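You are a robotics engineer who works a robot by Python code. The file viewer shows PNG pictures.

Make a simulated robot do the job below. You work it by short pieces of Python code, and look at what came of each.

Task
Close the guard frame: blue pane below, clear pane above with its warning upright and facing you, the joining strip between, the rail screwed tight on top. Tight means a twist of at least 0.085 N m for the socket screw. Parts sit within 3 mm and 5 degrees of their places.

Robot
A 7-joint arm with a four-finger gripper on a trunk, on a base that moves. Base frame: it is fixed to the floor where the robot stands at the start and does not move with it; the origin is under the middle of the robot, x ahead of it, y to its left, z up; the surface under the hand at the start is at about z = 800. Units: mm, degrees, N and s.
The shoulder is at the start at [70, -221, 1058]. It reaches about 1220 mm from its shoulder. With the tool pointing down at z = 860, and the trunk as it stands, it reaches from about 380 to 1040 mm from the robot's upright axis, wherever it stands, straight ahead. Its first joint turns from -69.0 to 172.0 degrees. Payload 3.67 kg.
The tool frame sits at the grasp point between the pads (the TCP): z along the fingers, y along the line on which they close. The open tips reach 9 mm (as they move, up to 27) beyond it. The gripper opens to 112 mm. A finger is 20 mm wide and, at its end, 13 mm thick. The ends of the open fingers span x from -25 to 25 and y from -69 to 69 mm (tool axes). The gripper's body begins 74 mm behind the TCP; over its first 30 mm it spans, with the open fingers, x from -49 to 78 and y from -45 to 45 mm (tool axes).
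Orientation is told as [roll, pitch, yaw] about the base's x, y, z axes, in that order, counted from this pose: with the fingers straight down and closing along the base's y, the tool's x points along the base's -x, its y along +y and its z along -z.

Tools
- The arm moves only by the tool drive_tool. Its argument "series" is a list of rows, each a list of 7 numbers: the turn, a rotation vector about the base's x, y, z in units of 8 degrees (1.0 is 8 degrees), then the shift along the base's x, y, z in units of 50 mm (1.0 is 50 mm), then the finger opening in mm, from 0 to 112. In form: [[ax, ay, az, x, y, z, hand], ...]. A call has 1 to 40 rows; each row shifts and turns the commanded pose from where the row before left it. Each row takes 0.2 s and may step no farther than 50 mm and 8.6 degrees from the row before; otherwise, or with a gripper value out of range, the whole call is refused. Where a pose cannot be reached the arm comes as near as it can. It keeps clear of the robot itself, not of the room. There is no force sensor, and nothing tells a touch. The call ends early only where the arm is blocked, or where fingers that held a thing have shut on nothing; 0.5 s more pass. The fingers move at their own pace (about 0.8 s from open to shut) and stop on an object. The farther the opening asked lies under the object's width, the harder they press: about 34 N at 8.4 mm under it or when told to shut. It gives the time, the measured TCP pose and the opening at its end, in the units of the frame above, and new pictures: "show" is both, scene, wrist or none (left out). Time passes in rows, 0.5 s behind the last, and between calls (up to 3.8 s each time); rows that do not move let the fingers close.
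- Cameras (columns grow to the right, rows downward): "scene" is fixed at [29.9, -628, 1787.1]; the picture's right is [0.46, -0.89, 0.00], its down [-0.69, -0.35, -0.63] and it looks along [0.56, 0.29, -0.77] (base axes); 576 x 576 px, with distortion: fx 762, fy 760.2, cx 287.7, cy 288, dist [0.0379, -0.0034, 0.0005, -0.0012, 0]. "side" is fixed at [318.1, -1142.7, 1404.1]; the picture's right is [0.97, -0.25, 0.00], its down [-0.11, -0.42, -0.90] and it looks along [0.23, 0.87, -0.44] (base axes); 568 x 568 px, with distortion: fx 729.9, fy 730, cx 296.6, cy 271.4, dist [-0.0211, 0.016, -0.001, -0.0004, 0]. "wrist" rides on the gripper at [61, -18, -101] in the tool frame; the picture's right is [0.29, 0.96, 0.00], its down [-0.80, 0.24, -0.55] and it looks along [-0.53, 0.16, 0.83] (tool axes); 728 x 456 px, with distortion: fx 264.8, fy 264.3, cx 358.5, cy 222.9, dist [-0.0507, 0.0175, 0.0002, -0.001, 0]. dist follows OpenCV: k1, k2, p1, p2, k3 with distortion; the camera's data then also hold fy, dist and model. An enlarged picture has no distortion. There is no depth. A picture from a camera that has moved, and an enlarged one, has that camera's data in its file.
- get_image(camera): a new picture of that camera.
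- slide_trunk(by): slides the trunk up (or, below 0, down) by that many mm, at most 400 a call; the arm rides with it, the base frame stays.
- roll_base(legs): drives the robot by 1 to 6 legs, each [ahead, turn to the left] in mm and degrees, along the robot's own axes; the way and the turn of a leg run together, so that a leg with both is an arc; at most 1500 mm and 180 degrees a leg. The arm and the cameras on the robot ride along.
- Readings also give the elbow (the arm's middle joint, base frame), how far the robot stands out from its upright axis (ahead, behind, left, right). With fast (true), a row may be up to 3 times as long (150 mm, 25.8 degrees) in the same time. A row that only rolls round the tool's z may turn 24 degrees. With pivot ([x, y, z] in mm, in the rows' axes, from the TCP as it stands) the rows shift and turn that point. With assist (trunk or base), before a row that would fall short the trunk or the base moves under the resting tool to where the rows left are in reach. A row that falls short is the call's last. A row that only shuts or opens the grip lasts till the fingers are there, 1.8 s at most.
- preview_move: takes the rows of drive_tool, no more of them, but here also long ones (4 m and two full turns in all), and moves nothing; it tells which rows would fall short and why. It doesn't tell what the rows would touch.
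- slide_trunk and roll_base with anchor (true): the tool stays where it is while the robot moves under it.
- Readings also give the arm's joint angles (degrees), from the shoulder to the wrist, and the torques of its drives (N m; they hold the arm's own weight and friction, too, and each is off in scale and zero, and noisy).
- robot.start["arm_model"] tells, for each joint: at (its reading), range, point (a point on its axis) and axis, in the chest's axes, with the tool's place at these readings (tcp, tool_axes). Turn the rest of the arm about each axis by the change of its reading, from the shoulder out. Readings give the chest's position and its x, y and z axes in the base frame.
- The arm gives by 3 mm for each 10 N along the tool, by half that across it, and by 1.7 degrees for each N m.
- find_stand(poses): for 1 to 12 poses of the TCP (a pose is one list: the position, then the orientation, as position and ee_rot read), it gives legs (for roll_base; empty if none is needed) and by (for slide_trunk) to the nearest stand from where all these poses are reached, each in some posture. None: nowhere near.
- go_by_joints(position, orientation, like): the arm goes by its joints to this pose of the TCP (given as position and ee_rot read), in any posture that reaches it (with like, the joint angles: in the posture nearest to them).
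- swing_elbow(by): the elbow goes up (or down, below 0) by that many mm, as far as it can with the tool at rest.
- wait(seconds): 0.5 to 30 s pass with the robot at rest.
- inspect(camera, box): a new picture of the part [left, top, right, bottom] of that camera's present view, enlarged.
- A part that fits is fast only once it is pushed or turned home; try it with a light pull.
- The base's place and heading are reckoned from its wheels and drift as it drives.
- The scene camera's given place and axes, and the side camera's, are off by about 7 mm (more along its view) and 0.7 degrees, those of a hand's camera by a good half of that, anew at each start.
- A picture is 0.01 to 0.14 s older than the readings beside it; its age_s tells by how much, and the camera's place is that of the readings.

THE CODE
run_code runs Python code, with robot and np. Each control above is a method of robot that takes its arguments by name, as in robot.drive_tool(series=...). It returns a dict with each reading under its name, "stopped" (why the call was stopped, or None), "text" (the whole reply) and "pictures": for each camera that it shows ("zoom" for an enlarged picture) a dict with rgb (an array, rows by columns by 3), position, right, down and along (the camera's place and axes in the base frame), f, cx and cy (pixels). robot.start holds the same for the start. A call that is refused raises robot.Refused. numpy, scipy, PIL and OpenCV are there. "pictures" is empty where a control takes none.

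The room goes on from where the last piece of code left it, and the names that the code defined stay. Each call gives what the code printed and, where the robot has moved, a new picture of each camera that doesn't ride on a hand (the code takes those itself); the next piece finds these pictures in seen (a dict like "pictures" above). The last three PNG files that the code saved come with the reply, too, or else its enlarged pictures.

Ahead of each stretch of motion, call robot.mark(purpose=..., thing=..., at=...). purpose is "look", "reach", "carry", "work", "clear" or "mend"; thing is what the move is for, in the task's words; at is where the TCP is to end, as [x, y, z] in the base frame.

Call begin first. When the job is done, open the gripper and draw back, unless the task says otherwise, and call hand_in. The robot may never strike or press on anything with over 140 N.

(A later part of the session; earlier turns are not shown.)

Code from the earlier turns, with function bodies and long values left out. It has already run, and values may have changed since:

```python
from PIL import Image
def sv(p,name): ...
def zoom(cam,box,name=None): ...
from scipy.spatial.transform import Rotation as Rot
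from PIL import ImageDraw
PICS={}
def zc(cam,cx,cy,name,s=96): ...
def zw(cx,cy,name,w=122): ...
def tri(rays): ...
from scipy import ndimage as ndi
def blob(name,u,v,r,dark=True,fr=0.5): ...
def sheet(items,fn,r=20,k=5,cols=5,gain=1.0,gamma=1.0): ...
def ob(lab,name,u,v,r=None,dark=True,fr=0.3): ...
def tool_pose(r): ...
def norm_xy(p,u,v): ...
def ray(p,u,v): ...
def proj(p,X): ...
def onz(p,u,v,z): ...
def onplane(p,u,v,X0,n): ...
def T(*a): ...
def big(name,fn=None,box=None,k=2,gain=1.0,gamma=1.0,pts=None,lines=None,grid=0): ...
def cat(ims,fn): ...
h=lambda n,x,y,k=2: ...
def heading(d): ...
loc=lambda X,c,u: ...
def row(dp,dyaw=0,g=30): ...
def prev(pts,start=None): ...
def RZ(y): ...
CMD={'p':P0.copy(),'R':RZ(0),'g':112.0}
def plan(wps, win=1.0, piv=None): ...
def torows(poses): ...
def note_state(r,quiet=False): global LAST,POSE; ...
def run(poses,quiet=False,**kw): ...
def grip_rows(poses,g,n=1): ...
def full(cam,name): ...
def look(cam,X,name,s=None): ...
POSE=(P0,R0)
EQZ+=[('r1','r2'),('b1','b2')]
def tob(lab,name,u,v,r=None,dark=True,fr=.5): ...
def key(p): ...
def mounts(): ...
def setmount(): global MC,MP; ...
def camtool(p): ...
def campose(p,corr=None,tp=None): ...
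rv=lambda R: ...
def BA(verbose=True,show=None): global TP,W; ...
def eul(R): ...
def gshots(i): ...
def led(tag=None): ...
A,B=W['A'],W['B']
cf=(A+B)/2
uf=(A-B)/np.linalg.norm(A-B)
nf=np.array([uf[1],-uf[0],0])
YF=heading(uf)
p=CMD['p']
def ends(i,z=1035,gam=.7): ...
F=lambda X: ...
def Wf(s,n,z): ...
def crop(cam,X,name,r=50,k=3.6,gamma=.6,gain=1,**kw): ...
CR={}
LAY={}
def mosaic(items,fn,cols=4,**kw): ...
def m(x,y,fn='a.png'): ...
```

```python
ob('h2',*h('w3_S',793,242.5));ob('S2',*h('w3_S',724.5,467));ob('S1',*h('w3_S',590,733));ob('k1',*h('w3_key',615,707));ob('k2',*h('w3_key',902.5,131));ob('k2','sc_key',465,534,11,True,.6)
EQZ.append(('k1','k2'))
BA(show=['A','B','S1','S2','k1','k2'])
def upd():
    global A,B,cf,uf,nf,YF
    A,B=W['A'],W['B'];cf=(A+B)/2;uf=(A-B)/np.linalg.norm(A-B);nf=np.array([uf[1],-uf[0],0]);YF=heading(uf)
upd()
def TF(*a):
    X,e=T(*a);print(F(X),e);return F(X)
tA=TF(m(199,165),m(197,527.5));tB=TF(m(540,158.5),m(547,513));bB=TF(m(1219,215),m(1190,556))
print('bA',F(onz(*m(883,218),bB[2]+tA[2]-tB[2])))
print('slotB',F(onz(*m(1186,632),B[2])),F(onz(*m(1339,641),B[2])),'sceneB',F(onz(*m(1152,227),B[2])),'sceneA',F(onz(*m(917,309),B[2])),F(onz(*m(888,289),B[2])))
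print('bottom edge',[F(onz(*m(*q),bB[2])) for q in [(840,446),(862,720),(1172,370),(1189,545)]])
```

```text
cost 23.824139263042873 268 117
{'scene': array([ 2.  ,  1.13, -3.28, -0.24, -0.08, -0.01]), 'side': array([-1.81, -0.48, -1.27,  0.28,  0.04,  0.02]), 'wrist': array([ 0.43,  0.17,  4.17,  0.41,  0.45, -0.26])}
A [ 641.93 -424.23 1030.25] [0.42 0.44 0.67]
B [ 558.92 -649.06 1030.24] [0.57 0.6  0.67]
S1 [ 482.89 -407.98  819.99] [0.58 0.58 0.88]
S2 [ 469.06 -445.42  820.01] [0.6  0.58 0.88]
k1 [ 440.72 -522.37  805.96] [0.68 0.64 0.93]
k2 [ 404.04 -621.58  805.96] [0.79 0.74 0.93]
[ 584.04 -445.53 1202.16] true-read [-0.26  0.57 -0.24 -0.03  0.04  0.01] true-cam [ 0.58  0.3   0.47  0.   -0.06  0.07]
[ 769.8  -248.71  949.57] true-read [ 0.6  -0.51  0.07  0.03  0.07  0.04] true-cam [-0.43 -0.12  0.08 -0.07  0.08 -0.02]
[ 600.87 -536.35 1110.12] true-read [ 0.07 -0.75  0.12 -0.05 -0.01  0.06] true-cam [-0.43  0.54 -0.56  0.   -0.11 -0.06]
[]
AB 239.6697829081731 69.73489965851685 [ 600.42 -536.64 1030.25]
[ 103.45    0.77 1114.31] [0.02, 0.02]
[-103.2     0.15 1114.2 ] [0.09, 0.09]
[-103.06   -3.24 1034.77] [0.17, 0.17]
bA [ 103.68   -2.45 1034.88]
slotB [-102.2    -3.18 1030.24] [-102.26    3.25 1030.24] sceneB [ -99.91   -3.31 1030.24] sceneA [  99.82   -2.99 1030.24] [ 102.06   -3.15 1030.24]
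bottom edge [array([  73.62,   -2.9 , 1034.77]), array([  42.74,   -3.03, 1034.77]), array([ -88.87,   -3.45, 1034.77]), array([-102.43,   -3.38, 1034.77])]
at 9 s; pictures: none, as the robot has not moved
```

```python
def adj(pivot,ds=0,dn=0,dz=0,yaw=0,tilt=0,pitch=0):
    # tilt>0 leans the top toward +n; pitch>0 lifts the +s end
    dR=Rot.from_rotvec(np.radians(yaw*np.array([0,0,1.])+tilt*uf+pitch*nf))
    return pivot+dR.apply(CMD['p']-pivot)+ds*uf+dn*nf+[0,0,dz], dR*CMD['R']
print(np.cross(uf,[0,0,1])@nf,np.cross(nf,uf))
p,R=adj(Wf(0,0,1035),ds=-.2,dn=.5,dz=-3,yaw=.17,tilt=-.5)
run(plan([(p,R,0,3),(p-[0,0,6],R,0,3)]))
Pv,Rv=led()
mosaic([('scene',Wf(104,0,1104),'sc4_tA'),('scene',Wf(-104,0,1104),'sc4_tB'),('scene',Wf(104,0,1030),'sc4_bA'),('scene',Wf(-104,0,1030),'sc4_bB'),
('side',Wf(104,0,1104),'sd4_tA'),('side',Wf(-104,0,1104),'sd4_tB'),('side',Wf(60,0,1026),'sd4_bA'),('side',Wf(-104,0,1030),'sd4_bB')],'a.png')
```

```text
0.9999999947120942 [-0. -0.  1.]
t 10.1 pos [600.3, -535.4, 1101.3] err [0.22 1.47 0.3 ] rot [-0.7, -0.1, 69.9] cmd [-0.5   0.   69.89] grip 5.4 
  q [169.2, 16.2, -23.2, 105.0, -11.8, -58.4, -89.9] tq [27.14, -19.95, 3.31, -15.49, -0.33, -0.07, 0.39] chest [-0.1, -1.2, 1058.4]
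visual TCP [ 600.58 -534.95 1101.05] [0.07, 0.07] cam [ 599.55 -535.12 1100.79] [-0.63 -0.19 69.85] vis-cmd [0.49 1.92 0.06]
at 10 s; pictures: scene, side, a.png
```

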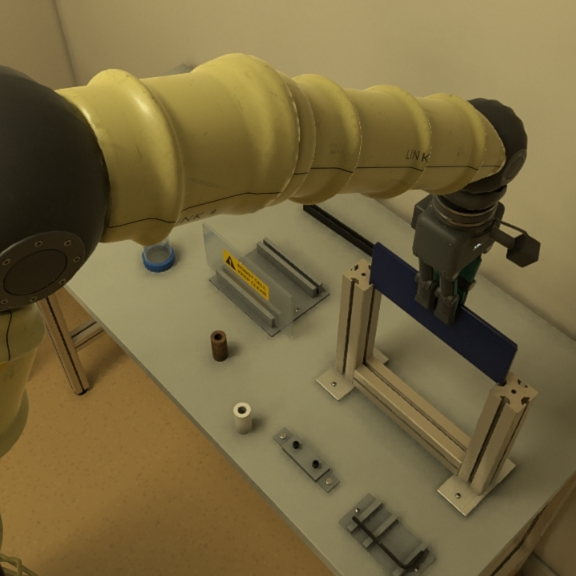

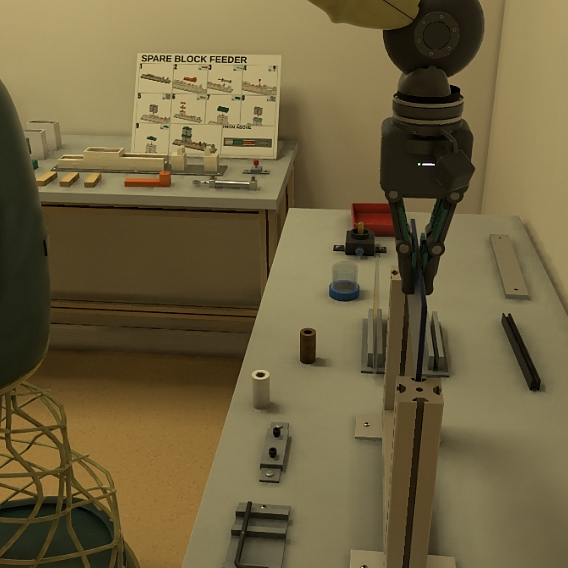

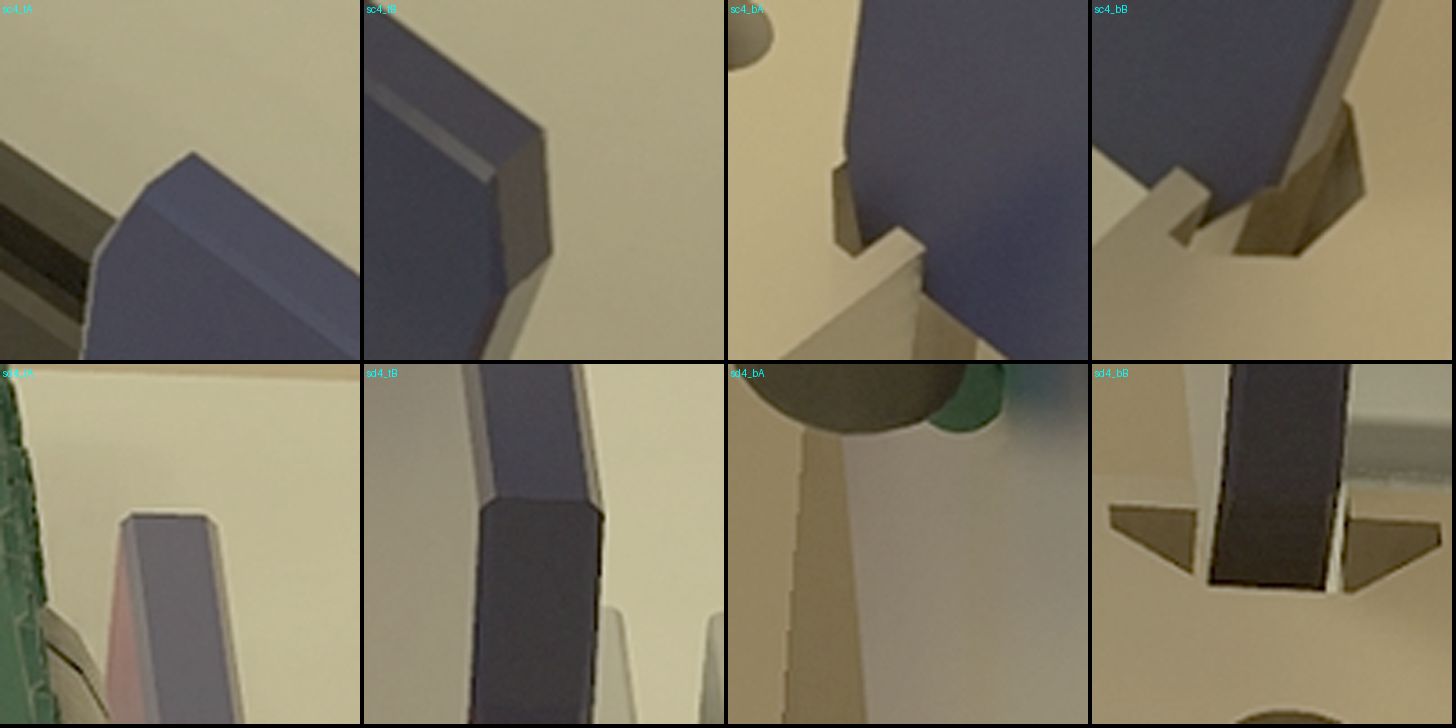

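```python
tA=TF(m(170,169),m(170,514));tB=TF(m(520,148),m(542,498))
print('beam',F(onplane(*h('w3_key',66,111),Wf(-99.9,0,0),uf)),F(onplane('z2',143,254,Wf(99.9,0,0),uf)),F(onplane('w0_A',325,71,Wf(0,-3.1,0),nf)),F(onplane('sd_B',110,348,Wf(99.9,0,0),uf)))
p=CMD['p']-1.0*uf+.4*nf
run(plan([(p-[0,0,25],None,0,10),(np.r_[p[:2],930],None,0,22),(np.r_[p[:2],918],None,0,6)]))
Pv,Rv=led();print(F(Pv))
look('scene',Wf(0,0,900),'sc5',200);look('side',Wf(0,0,960),'sd5',240);cat([big('sc5',k=1.3),big('sd5',k=1.3)],'b.png')
big('wrist_now','c.png',k=2,gamma=.8)
```

```text
[ 104.52   -0.73 1105.43] [0.06, 0.06]
[-102.16   -0.12 1105.12] [0.04, 0.04]
beam [-99.97  -0.27 843.92] [ 99.83   1.71 838.73] [ 98.84  -3.1  848.74] [ 99.83 -13.39 844.47]
t 12.9 pos [600.0, -536.0, 916.5] err [-0.11  1.95 -1.5 ] rot [-0.6, -0.1, 70.0] cmd [-0.5   0.   69.89] grip 5.4 
  q [157.4, 21.0, -23.0, 112.2, -13.9, -38.8, -88.7] tq [30.21, -20.72, 2.02, -11.39, -0.01, 0.19, 0.58] chest [-0.0, -1.3, 1058.1]
visual TCP [ 600.43 -536.04  917.78] [0.11, 0.11] cam [ 600.3  -537.44  918.96] [-0.49 -0.12 70.02] vis-cmd [ 0.31  1.91 -0.22]
[  0.56  -0.21 917.78]
at 13 s; pictures: scene, side, b.png, c.png
```

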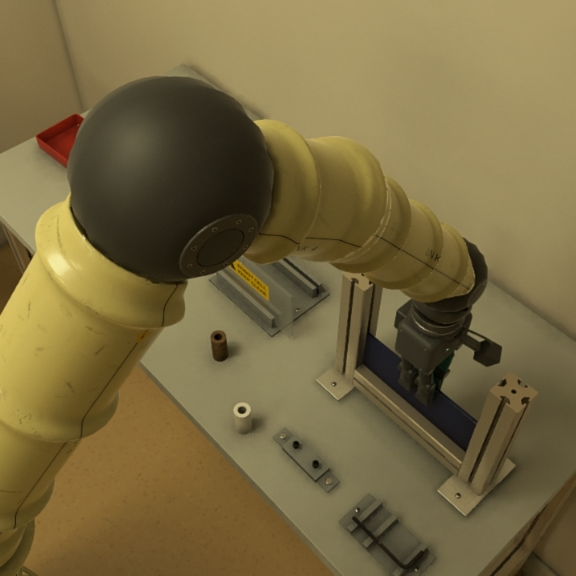

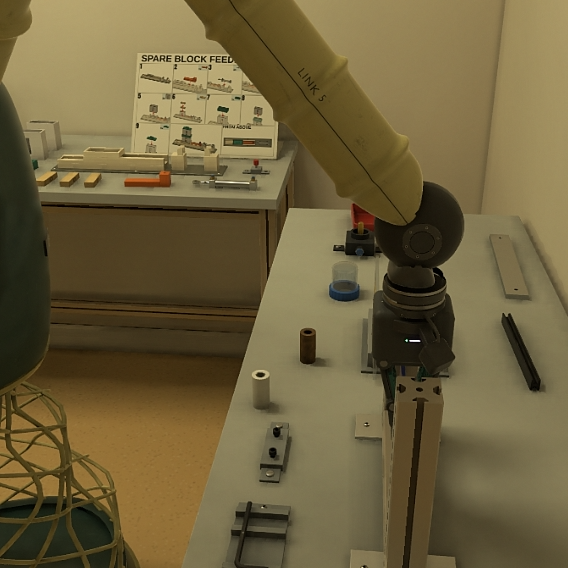

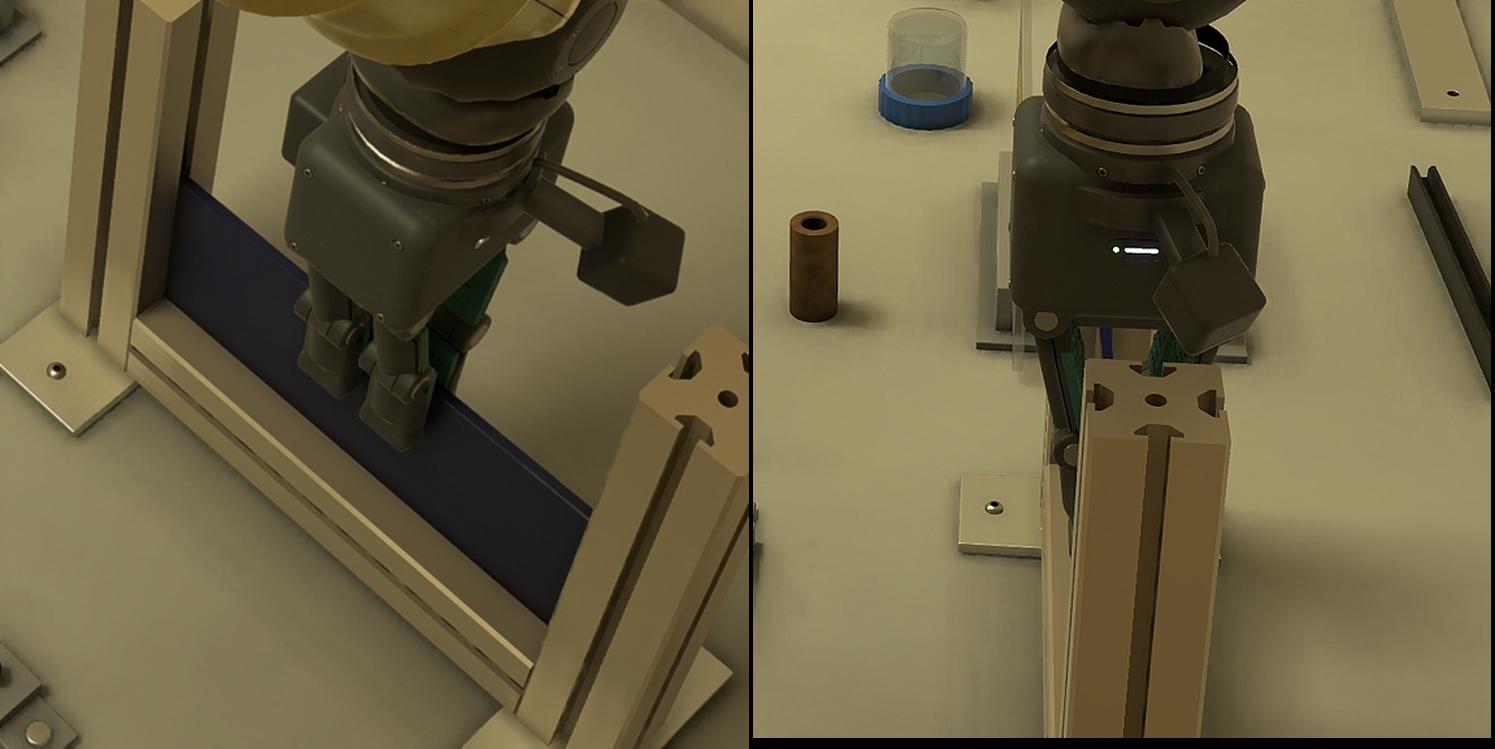

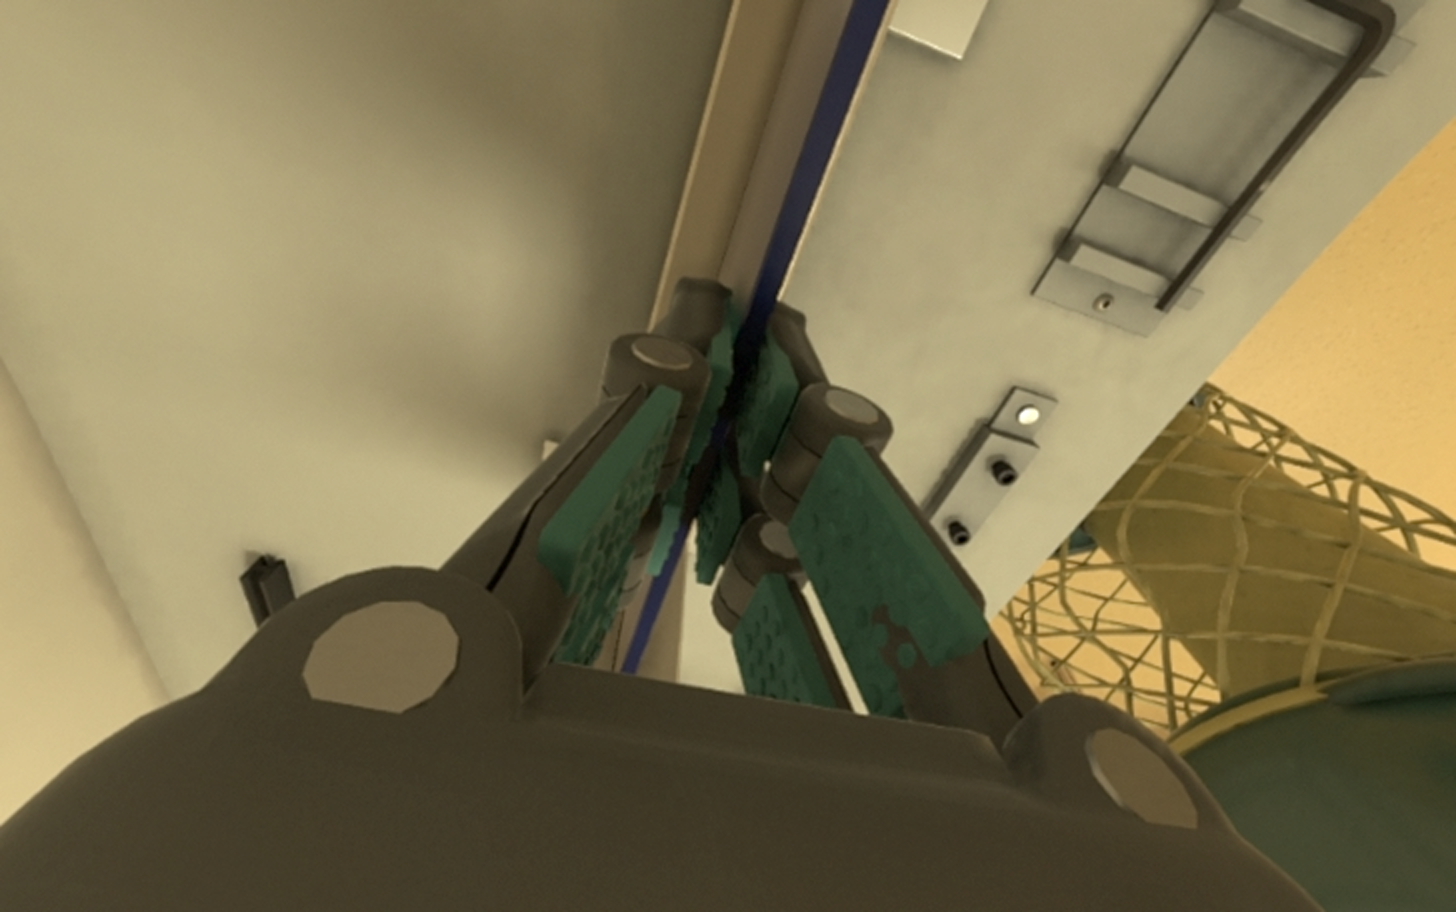

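```python
run(plan([(np.r_[CMD['p'][:2],908.5],None,0,4)]))
Pv,Rv=led('6');print(F(Pv))
look('wrist',W['S2'],'w6_S');look('wrist',W['k1'],'w6_k1');look('wrist',[405,-600,815],'w6_k2')
mosaic([('scene',Wf(99,0,916),'sc6_tA'),('scene',Wf(-65,0,916),'sc6_tB')],'a.png',lines=[[Wf(-100,1.8,916),Wf(100,1.8,916)]])
cat([big('w6_S',k=1,gamma=.7),big('w6_k1',k=1,gamma=.7)],'b.png');big('w6_k2','c.png',k=1,gamma=.6)
```

```text
t 13.8 pos [599.4, -536.0, 912.3] err [-0.71  1.95  3.8 ] rot [-0.8, 0.0, 69.9] cmd [-0.5   0.   69.89] grip 5.4 
  q [156.9, 21.2, -22.9, 112.3, -14.0, -38.1, -88.6] tq [25.5, -17.04, 1.65, -7.3, -0.15, -0.15, 0.62] chest [-0.4, -0.7, 1058.3]
visual TCP [ 600.3  -535.73  912.77] [0.27, 0.27] cam [ 599.77 -537.04  913.79] [-0.68 -0.02 69.91] vis-cmd [0.18 2.22 4.27]
[  0.8   -0.44 912.77]
at 14 s; pictures: scene, side, a.png, b.png, c.png
```

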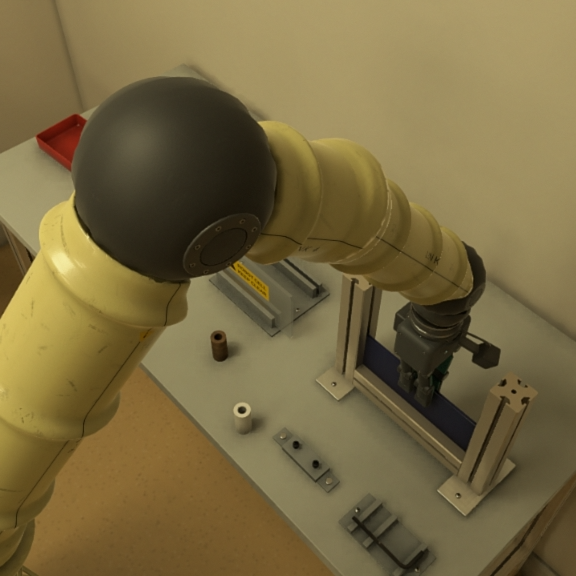

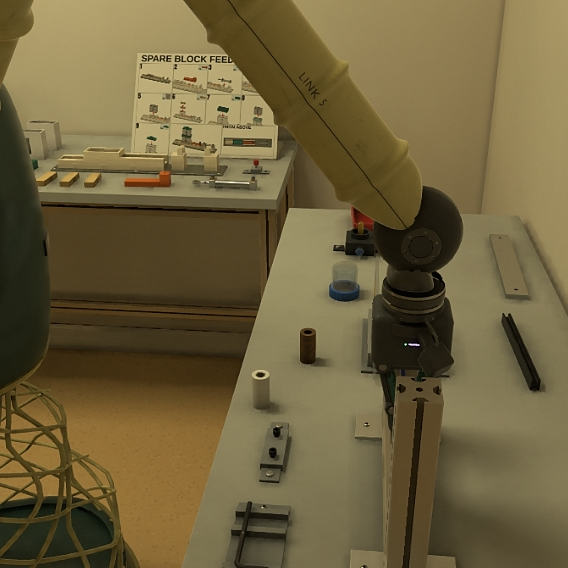

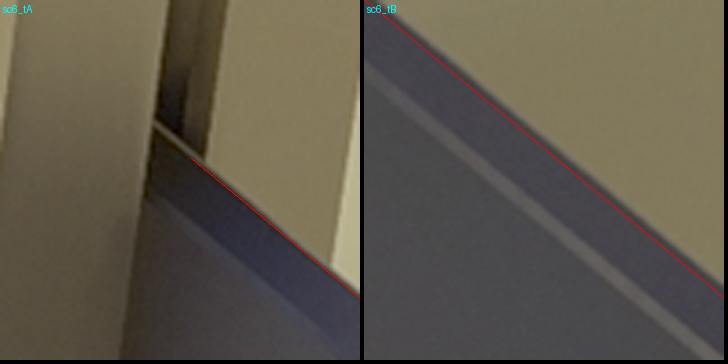

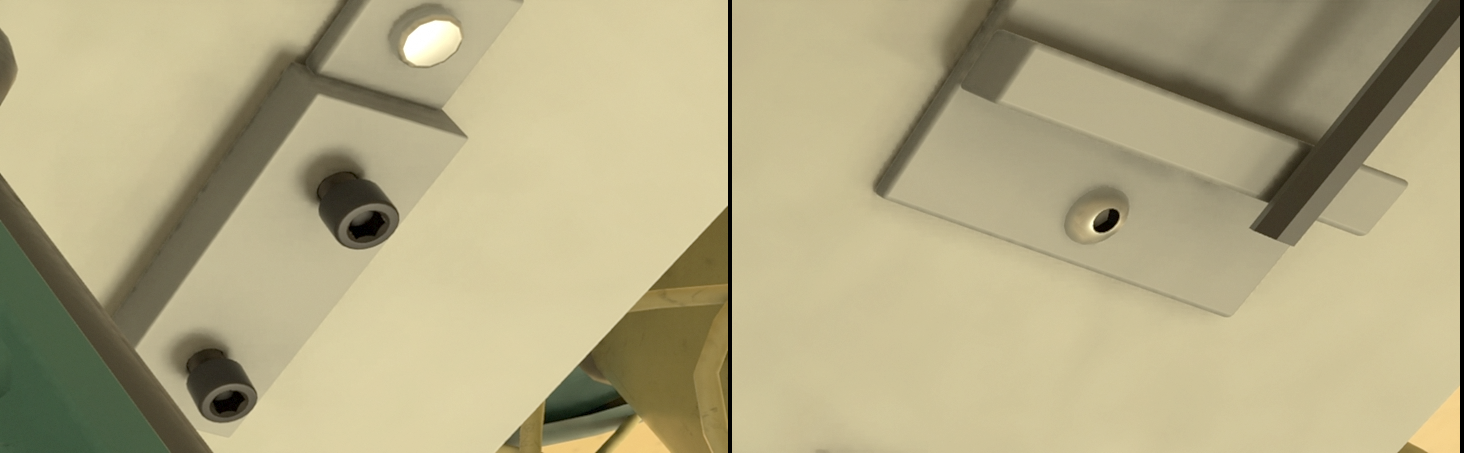

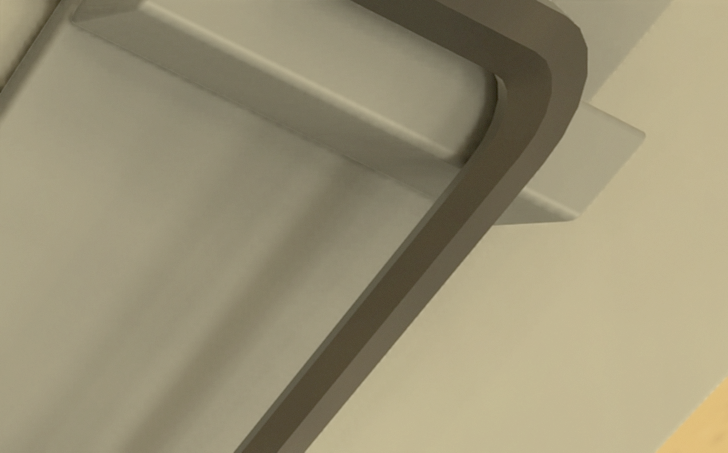

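```python
ob('S2','w6_S',367,226);ob('S1','w6_S',229,402.5);ob('k1','w6_k1',1106.5-732,220.5);ob('h2','w6_S',431.5,42)
BA(False);upd()
e=[T(h('z5',34,147),h('sd_strip',365,13))[0],T(h('z5',1001,804),h('sd_strip',713,810))[0],T(h('z5',1058,763),h('sd_strip',822,813))[0],T(h('z5',990,889),h('sd_strip',691,934))[0]]
us=e[0]-e[1];Ls=np.linalg.norm(us);us/=Ls;ys=heading(us);ns=np.array([us[1],-us[0],0]);cs=(e[0]+e[1])/2+6.2*ns
print(e,Ls,ys,cs,F(cs))
robot.mark(purpose='clear',thing='blue pane',at=Wf(0,0,965).tolist())
p=CMD['p']
run([(p+[0,0,3.5],CMD['R'],14),(p+[0,0,4],CMD['R'],30)],quiet=True)
robot.mark(purpose='reach',thing='joining strip',at=[cs[0],cs[1],831])
off=np.array([0,-2,0.8])
run(plan([(Wf(-1,0,968),YF,30,30),(Wf(30,95,975),None,30,45),(np.r_[cs[:2],925]+off,ys,30,48),(np.r_[cs[:2],850]+off,ys,30,35),(np.r_[cs[:2],833]+off,ys,28,12)]))
Pv,Rv=led();print(loc(Pv,cs,us))
look('scene',cs,'sc7',130);look('side',cs+[0,0,10],'sd7');cat([big('sc7',k=1.3,gamma=.7),big('sd7',k=1.3,gamma=.7)],'b.png')
```

```text
[array([ 919.02, -200.38,  818.09]), array([ 861.28, -388.48,  817.75]), array([ 872.93, -392.86,  817.91]), array([ 860.41, -389.11,  800.21])] 196.76185761324518 72.93630835336977 [ 896.08 -296.25  817.92] [328.2  194.14 817.92]
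t 18.1 pos [897.8, -297.2, 833.5] err [ 1.72  1.05 -0.3 ] rot [0.2, -0.1, 72.9] cmd [ 0.    0.   72.94] grip 26.7 
  q [126.5, 5.6, -1.3, 76.7, -2.8, -49.8, -76.3] tq [53.46, -1.82, -0.05, -14.16, -0.15, 0.32, 0.61] chest [-0.1, -1.0, 1058.4]
visual TCP [ 896.18 -297.21  833.66] [0.2, 0.2] cam [ 896.58 -297.44  833.01] [ 0.1  -0.09 72.99] vis-cmd [ 0.11  1.04 -0.14]
[ -0.86   0.38 833.66]
at 18 s; pictures: scene, side, b.png
```

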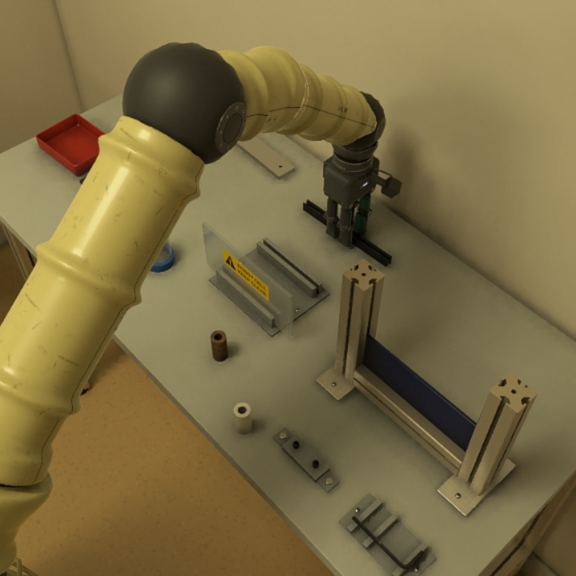

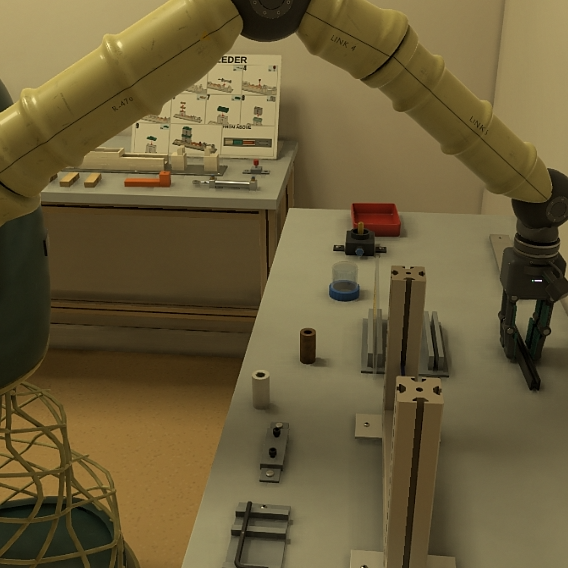

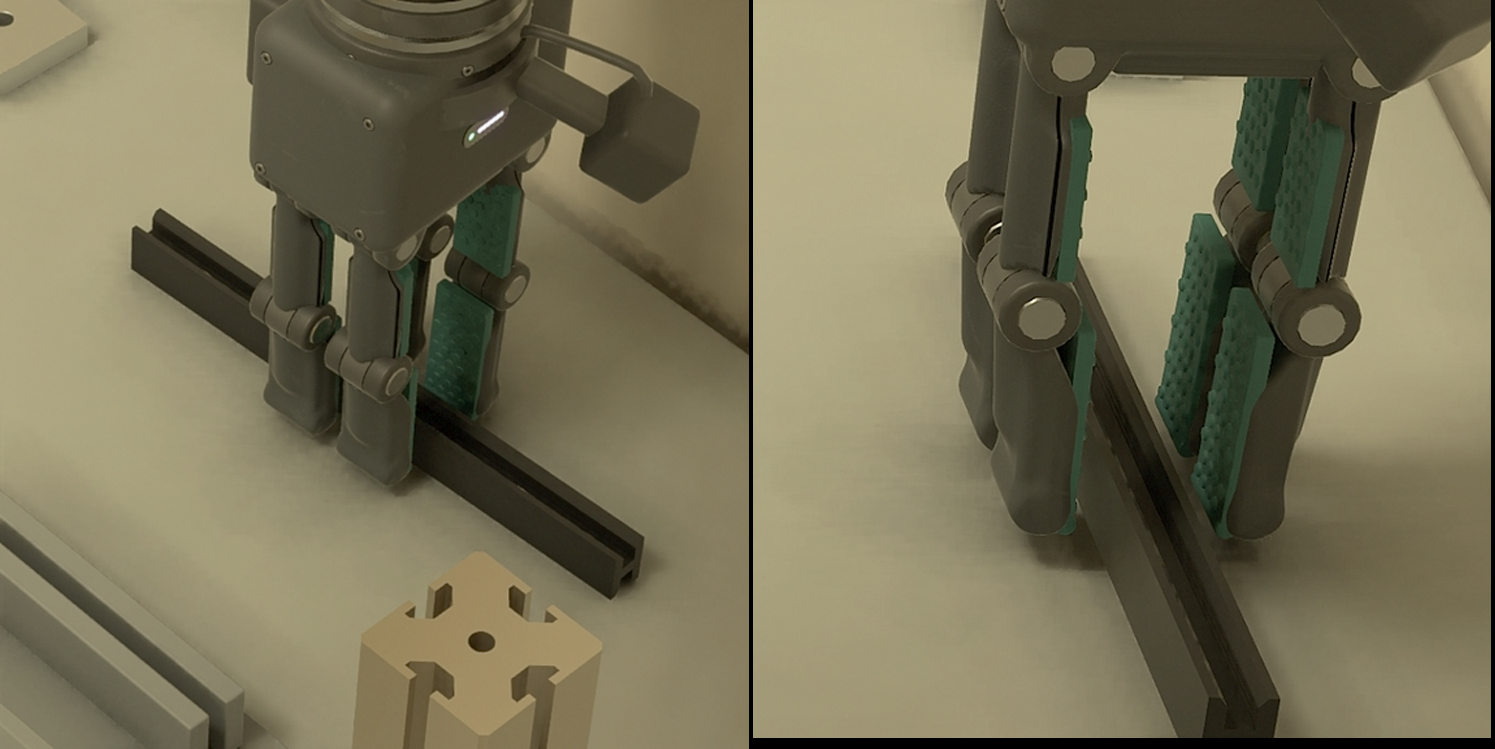

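```python
p=CMD['p']+[0,0,-2]+.6*us-.3*ns
run(grip_rows([(p,CMD['R'],18)],6))
Pv,Rv=led();gs=loc(Pv,cs,us);print(gs);hs=Pv[2]-800.1
robot.mark(purpose='carry',thing='joining strip',at=Wf(0,0,909.5+hs).tolist())
run(plan([(p+[0,0,30],None,6,20),(Wf(200,130,1030+hs+22),None,6,48),(Wf(gs[0]-.6,0,1030+hs+22),YF+.1,6,48),(Wf(gs[0]-.6,0,1030+hs+4),None,6,15)]))
Pv,Rv=led();print(F(Pv))
def shot_ends(i,s,z,fn='a.png',**kw):
    mosaic([(c,Wf(sg*s,0,z),f'{t}{i}_{e}') for c,t in(('scene','sc'),('side','sd')) for e,sg in(('A',1),('B',-1))],fn,cols=2,**kw)
shot_ends(8,98,1040,r=100,k=2.8,gamma=.5)
```

```text
t 19.9 pos [895.7, -298.3, 831.6] err [-0.27 -0.71 -0.2 ] rot [0.1, -0.1, 72.8] cmd [ 0.    0.   72.94] grip 13.1 
  q [126.6, 5.6, -1.3, 77.0, -2.9, -49.5, -76.2] tq [50.44, -2.69, -0.45, -13.41, -0.35, 0.16, 0.45] chest [-0.3, -0.9, 1058.5]
visual TCP [ 894.64 -296.72  832.39] [0.0, 0.0] cam [ 894.51 -297.08  832.18] [ 0.12 -0.06 72.92] vis-cmd [-1.33  0.87  0.59]
[ -0.84  -1.24 832.39]
t 23.6 pos [597.2, -536.1, 1066.2] err [-2.58  2.16 -0.09] rot [0.2, 0.0, 70.1] cmd [ 0.    0.   69.84] grip 13.1 
  q [167.9, 18.2, -22.6, 106.7, -14.1, -55.8, -88.3] tq [26.25, -19.72, 2.89, -15.41, -0.15, 0.25, 0.52] chest [-0.1, -0.5, 1058.0]
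visual TCP [ 597.54 -536.72 1066.97] [0.06, 0.06] cam [ 598.2  -537.21 1067.29] [ 0.26  0.07 69.96] vis-cmd [-2.24  1.54  0.68]
[  -0.77   -2.64 1066.97]
at 24 s; pictures: scene, side, a.png
```

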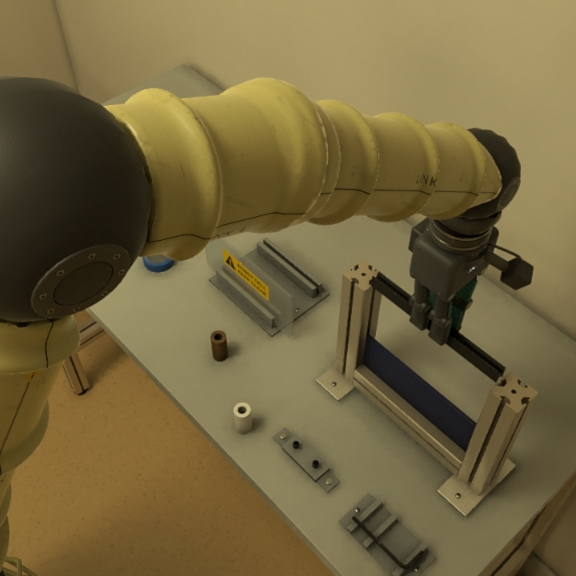

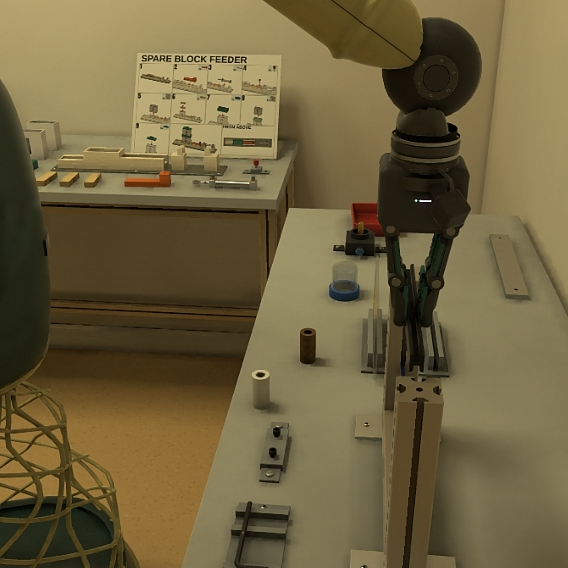

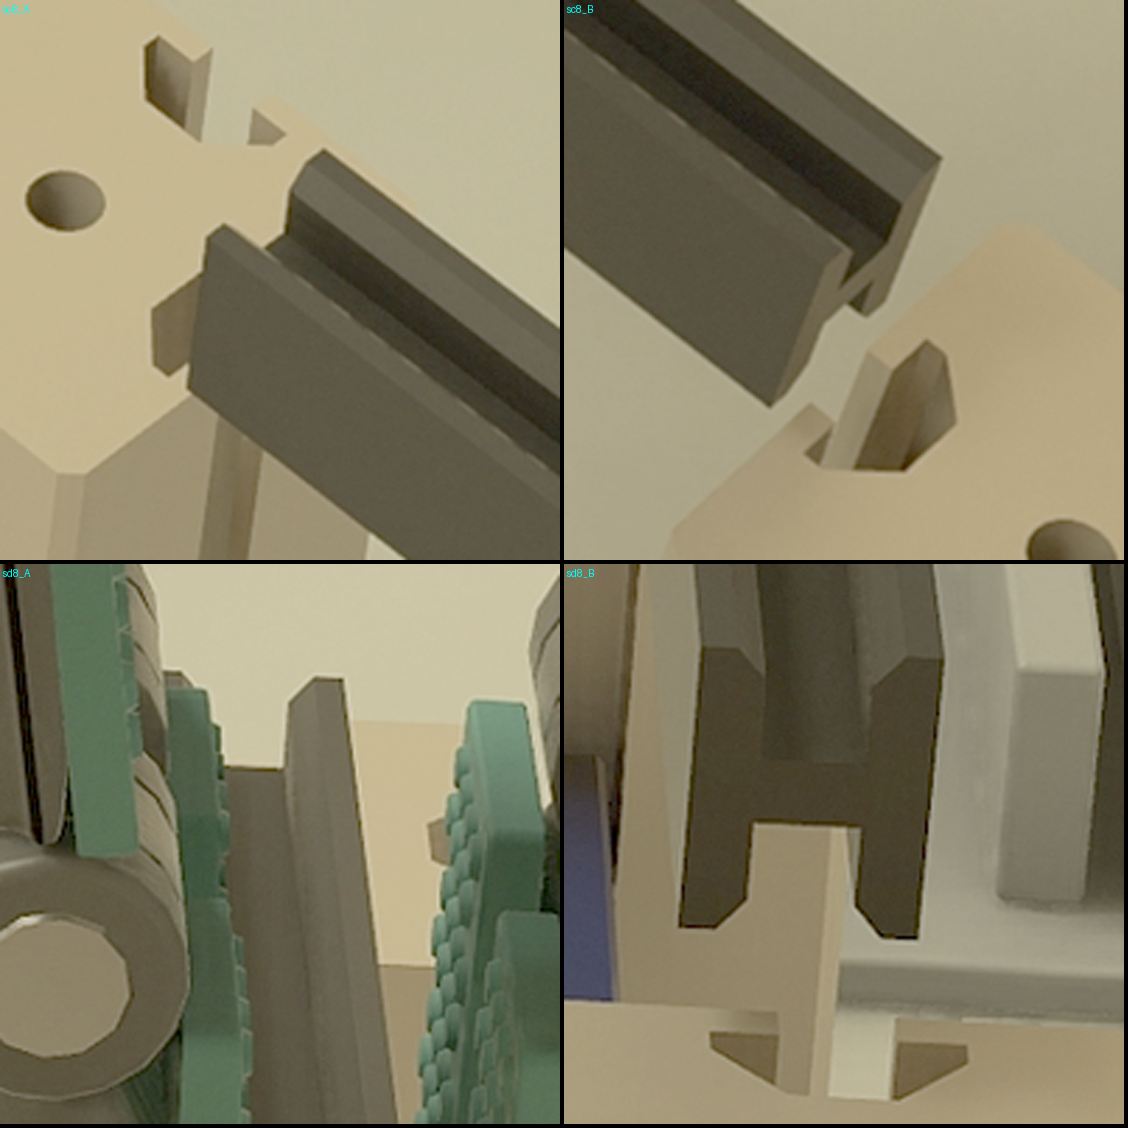

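```python
a1=TF(m(324,148),m(345,679));b1_=TF(m(942,158),m(945,659));b2_=TF(m(832,265),m(702,646));b3_=TF(m(770,407),m(678,927))
print(F(onz(*m(207,237),a1[2])),F(onz(*m(186,387),a1[2]-17.8)))
print([F(onplane(*m(*q),Wf(b2_[0],0,0),uf)) for q in [(754,822),(849,828),(715,928),(882,937),(763,759),(865,765),(919,940)]])
```

```text
[  98.49    3.56 1052.43] [0.04, 0.04]
[ -99.48    4.23 1052.95] [0.07, 0.07]
[ -99.94   -8.71 1053.37] [0.07, 0.07]
[ -99.57   -8.8  1035.08] [0.03, 0.03]
[  98.36   -9.41 1052.43] [  98.41   -9.49 1034.63]
[array([-100.  ,   -5.23, 1042.34]), array([-100.  ,   -0.11, 1042.28]), array([-100.  ,   -6.86, 1035.4 ]), array([-100.  ,    2.17, 1035.39]), array([-100.  ,   -5.02, 1046.4 ]), array([-100.  ,    0.46, 1046.35]), array([-100.  ,    4.18, 1035.32])]
at 24 s; pictures: none, as the robot has not moved
```

```python
p,R=adj(Wf(0,-2.6,1040),ds=.3,dn=1.8,dz=-3.5,yaw=-.15,pitch=.1)
run(plan([(p,R,6,3)]))
Pv,Rv=led();print(F(Pv))
shot_ends(9,98,1040,r=100,k=2.8,gamma=.5,pts=[Wf(s,n,z) for s in(99,-99) for n in(-6.5,6.5) for z in (Pv[2]-32,Pv[2]-14)])
```

```text
t 24.4 pos [598.7, -537.3, 1062.5] err [-2.85  1.35 -0.29] rot [0.2, 0.0, 70.1] cmd [-0.   -0.1  69.69] grip 13.1 
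  q [167.5, 18.4, -22.5, 106.6, -14.2, -55.5, -88.3] tq [26.51, -18.94, 3.11, -14.68, -0.12, 0.26, 0.43] chest [-0.2, -0.6, 1058.0]
visual TCP [ 599.49 -537.66 1063.26] [0.15, 0.15] cam [ 599.61 -538.71 1062.79] [ 0.26  0.07 70.03] vis-cmd [-2.05  0.99  0.47]
[  -0.98   -0.47 1063.26]
at 24 s; pictures: scene, side, a.png
```

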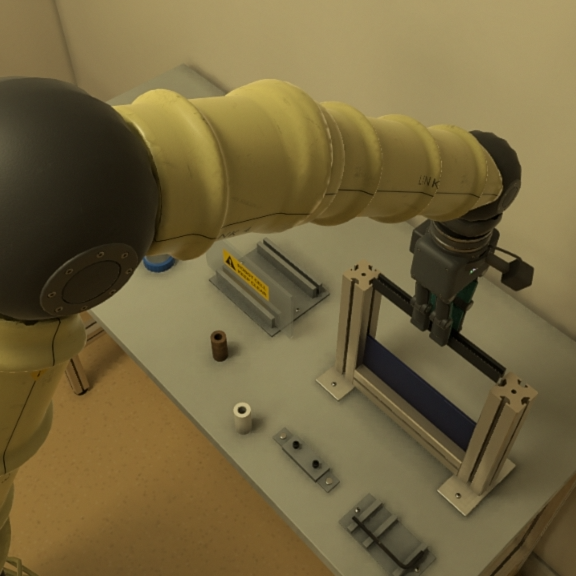

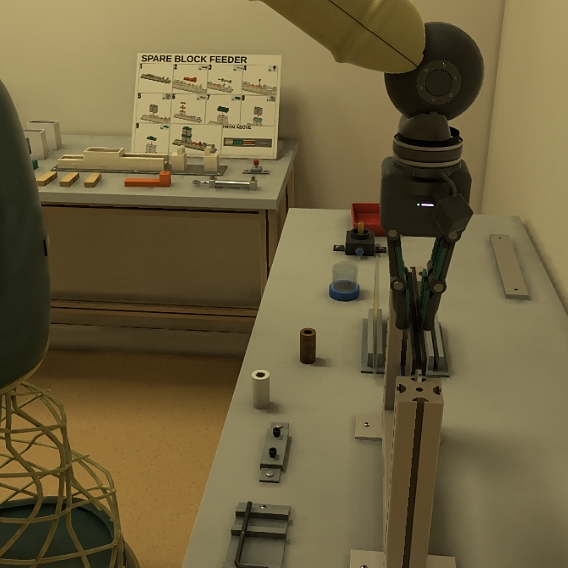

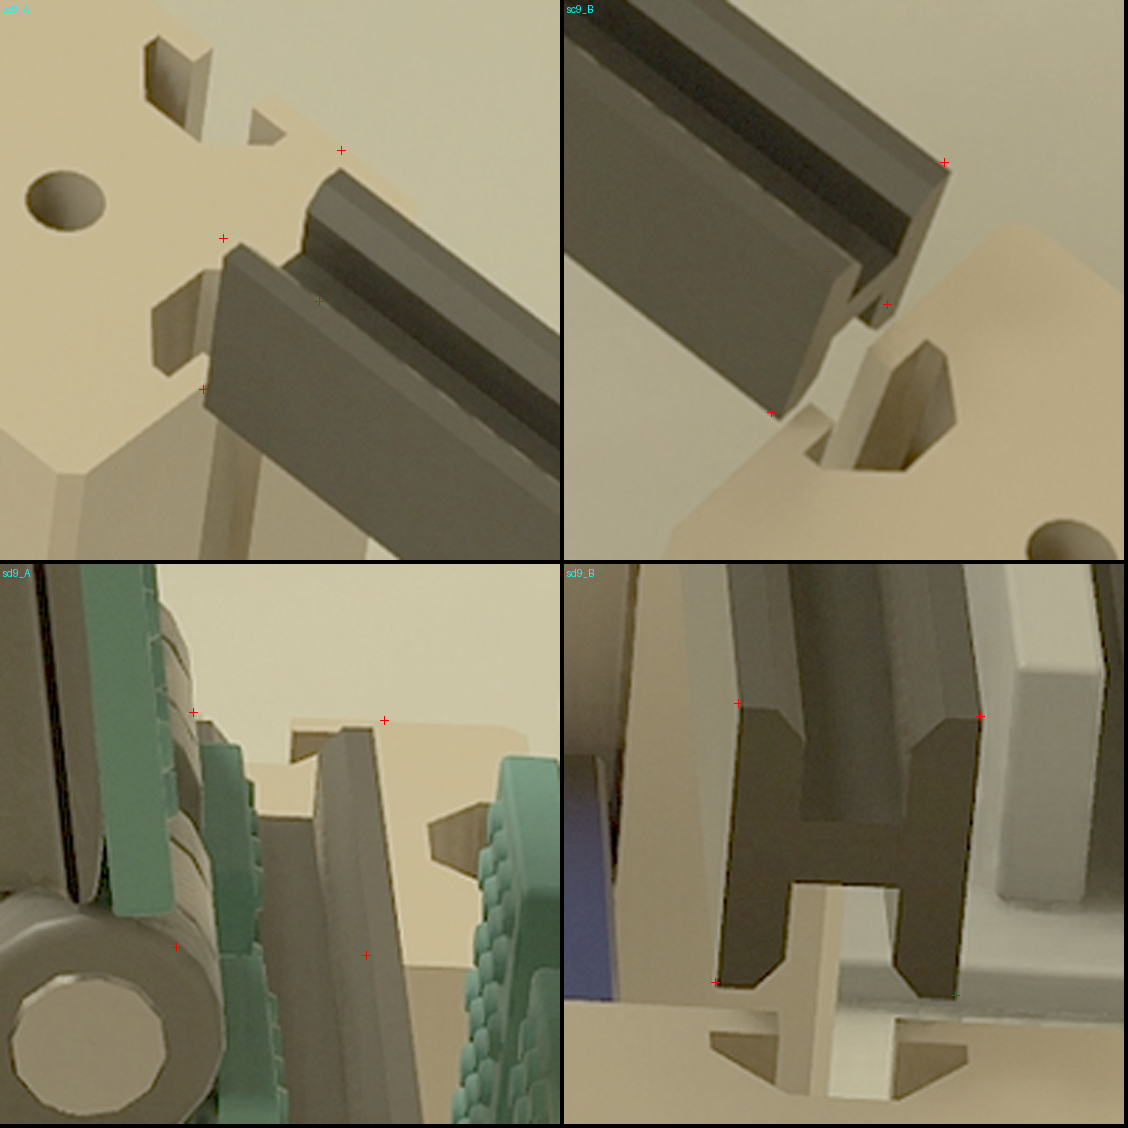

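```python
p,R=adj(Wf(0,0,1040),ds=.9,dn=0,dz=-.3,yaw=-.15)
run(plan([(p,R,6,1),(p-[0,0,7],R,6,3)]))
Pv,Rv=led();print(F(Pv))
shot_ends(9,98,1035,r=100,k=2.8,gamma=.5,pts=[Wf(s,n,z) for s in(99,-99) for n in(-6.5,6.5) for z in (Pv[2]-32,Pv[2]-14)])
```

```text
t 25.6 pos [599.8, -537.7, 1055.7] err [-2.05  0.11  0.21] rot [0.2, 0.0, 69.5] cmd [-0.   -0.1  69.54] grip 13.1 
  q [166.9, 18.4, -22.5, 107.0, -14.1, -54.7, -87.8] tq [27.13, -20.19, 2.66, -14.61, -0.07, 0.17, 0.49] chest [-0.1, -0.5, 1058.0]
visual TCP [ 600.38 -536.35 1055.4 ] [0.07, 0.07] cam [ 600.82 -537.37 1055.03] [ 0.27  0.03 69.5 ] vis-cmd [-1.48  1.46 -0.09]
[   0.56   -0.1  1055.4 ]
at 26 s; pictures: scene, side, a.png
```

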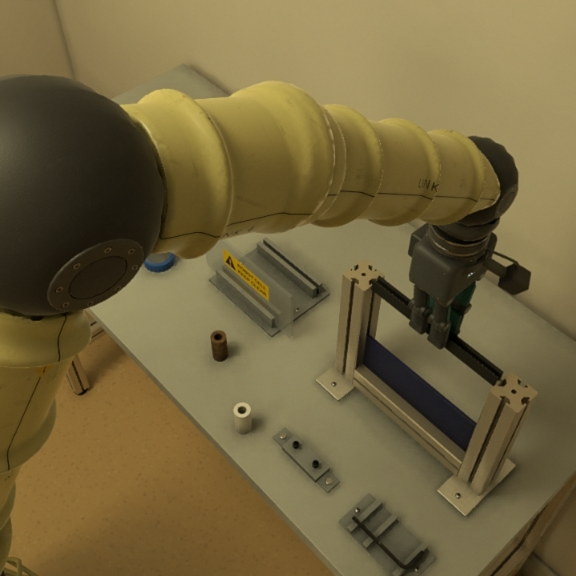

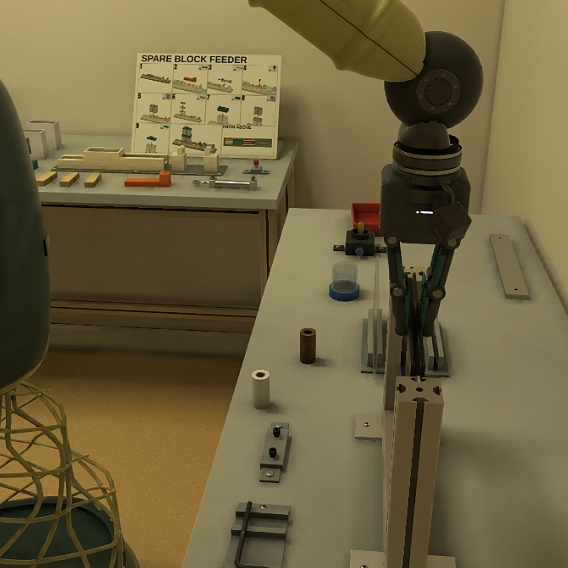

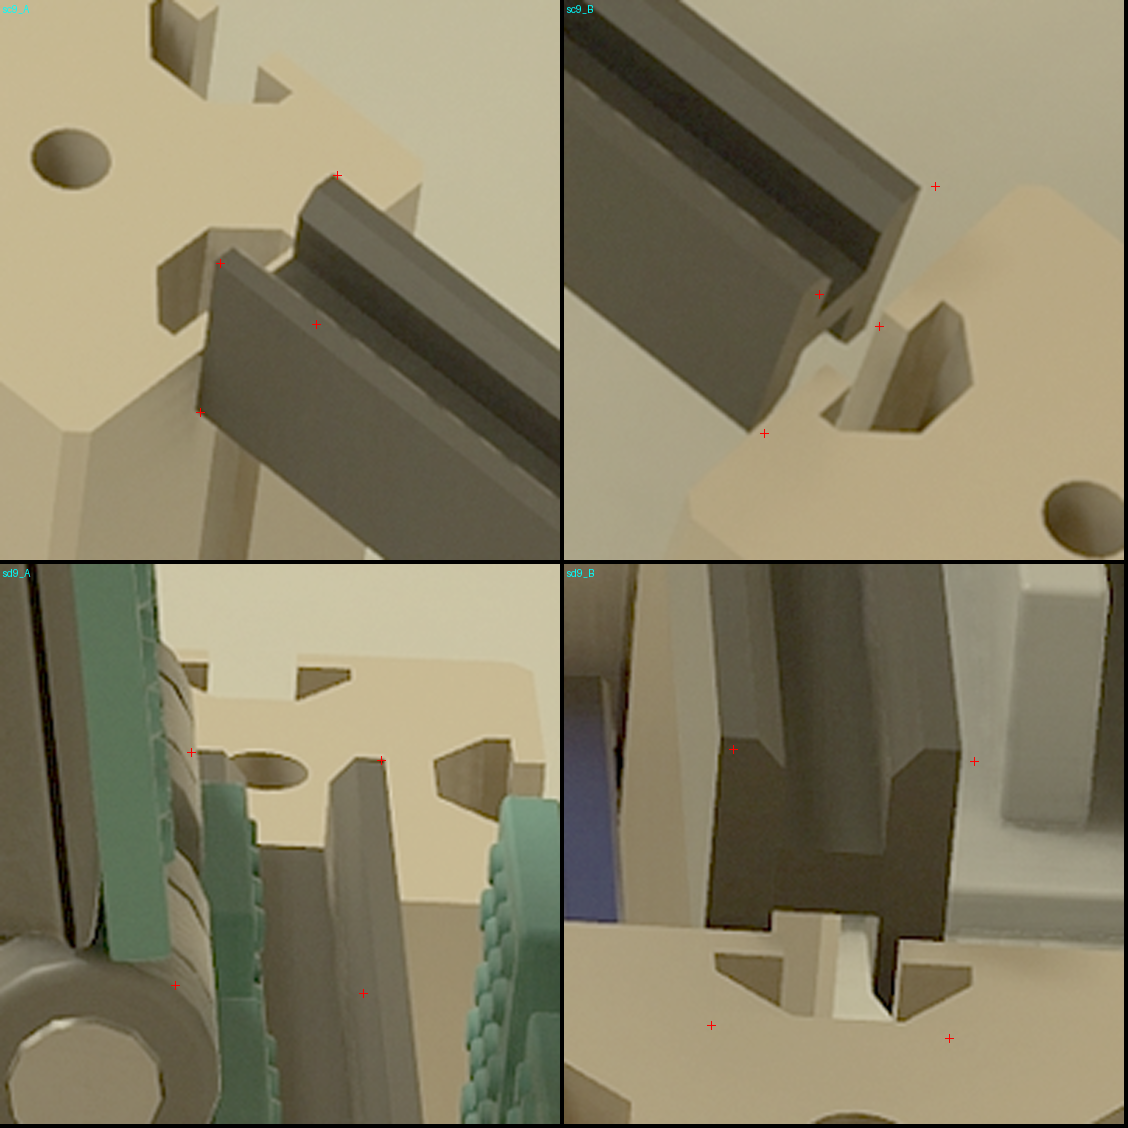

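```python
p,R=adj(Wf(0,0,1040),ds=-1.1,dn=-.5,yaw=.22)
run(plan([(p-[0,0,15],R,6,10),(np.r_[p[:2],960],R,6,20),(np.r_[p[:2],950.5],R,6,7)]))
Pv,Rv=led();print(F(Pv))
zb=Pv[2]-32.1
LL=[[Wf(99,n,z),Wf(-99,n,z)] for n,z in[(-6.5,zb),(-6.5,zb+18),(6.5,zb+18)]]
mosaic([('scene',Wf(90,0,925),'sc10A'),('scene',Wf(-62,0,925),'sc10B'),('side',Wf(98,0,930),'sd10A')],'a.png',cols=3,r=80,k=3,gamma=.5,lines=LL)
look('wrist',Wf(-50,0,925),'w10',160);big('w10','b.png',k=2,gamma=.6,lines=[[Wf(0,n,zb+18),Wf(-80,n,zb+18)] for n in(-6.5,6.5)])
```

```text
t 27.6 pos [597.3, -537.6, 948.9] err [-3.71  1.06 -1.6 ] rot [0.1, -0.1, 69.5] cmd [-0.   -0.1  69.76] grip 13.1 
  q [160.1, 21.1, -22.7, 111.2, -15.4, -43.2, -87.0] tq [30.2, -20.05, 2.0, -12.65, -0.41, 0.2, 0.54] chest [-0.0, -0.6, 1057.9]
visual TCP [ 598.7  -537.62  950.16] [0.1, 0.1] cam [ 597.8  -538.46  949.03] [ 0.28  0.03 69.59] vis-cmd [-2.3   1.04 -0.34]
[ -1.22  -1.23 950.16]
at 28 s; pictures: scene, side, a.png, b.png
```

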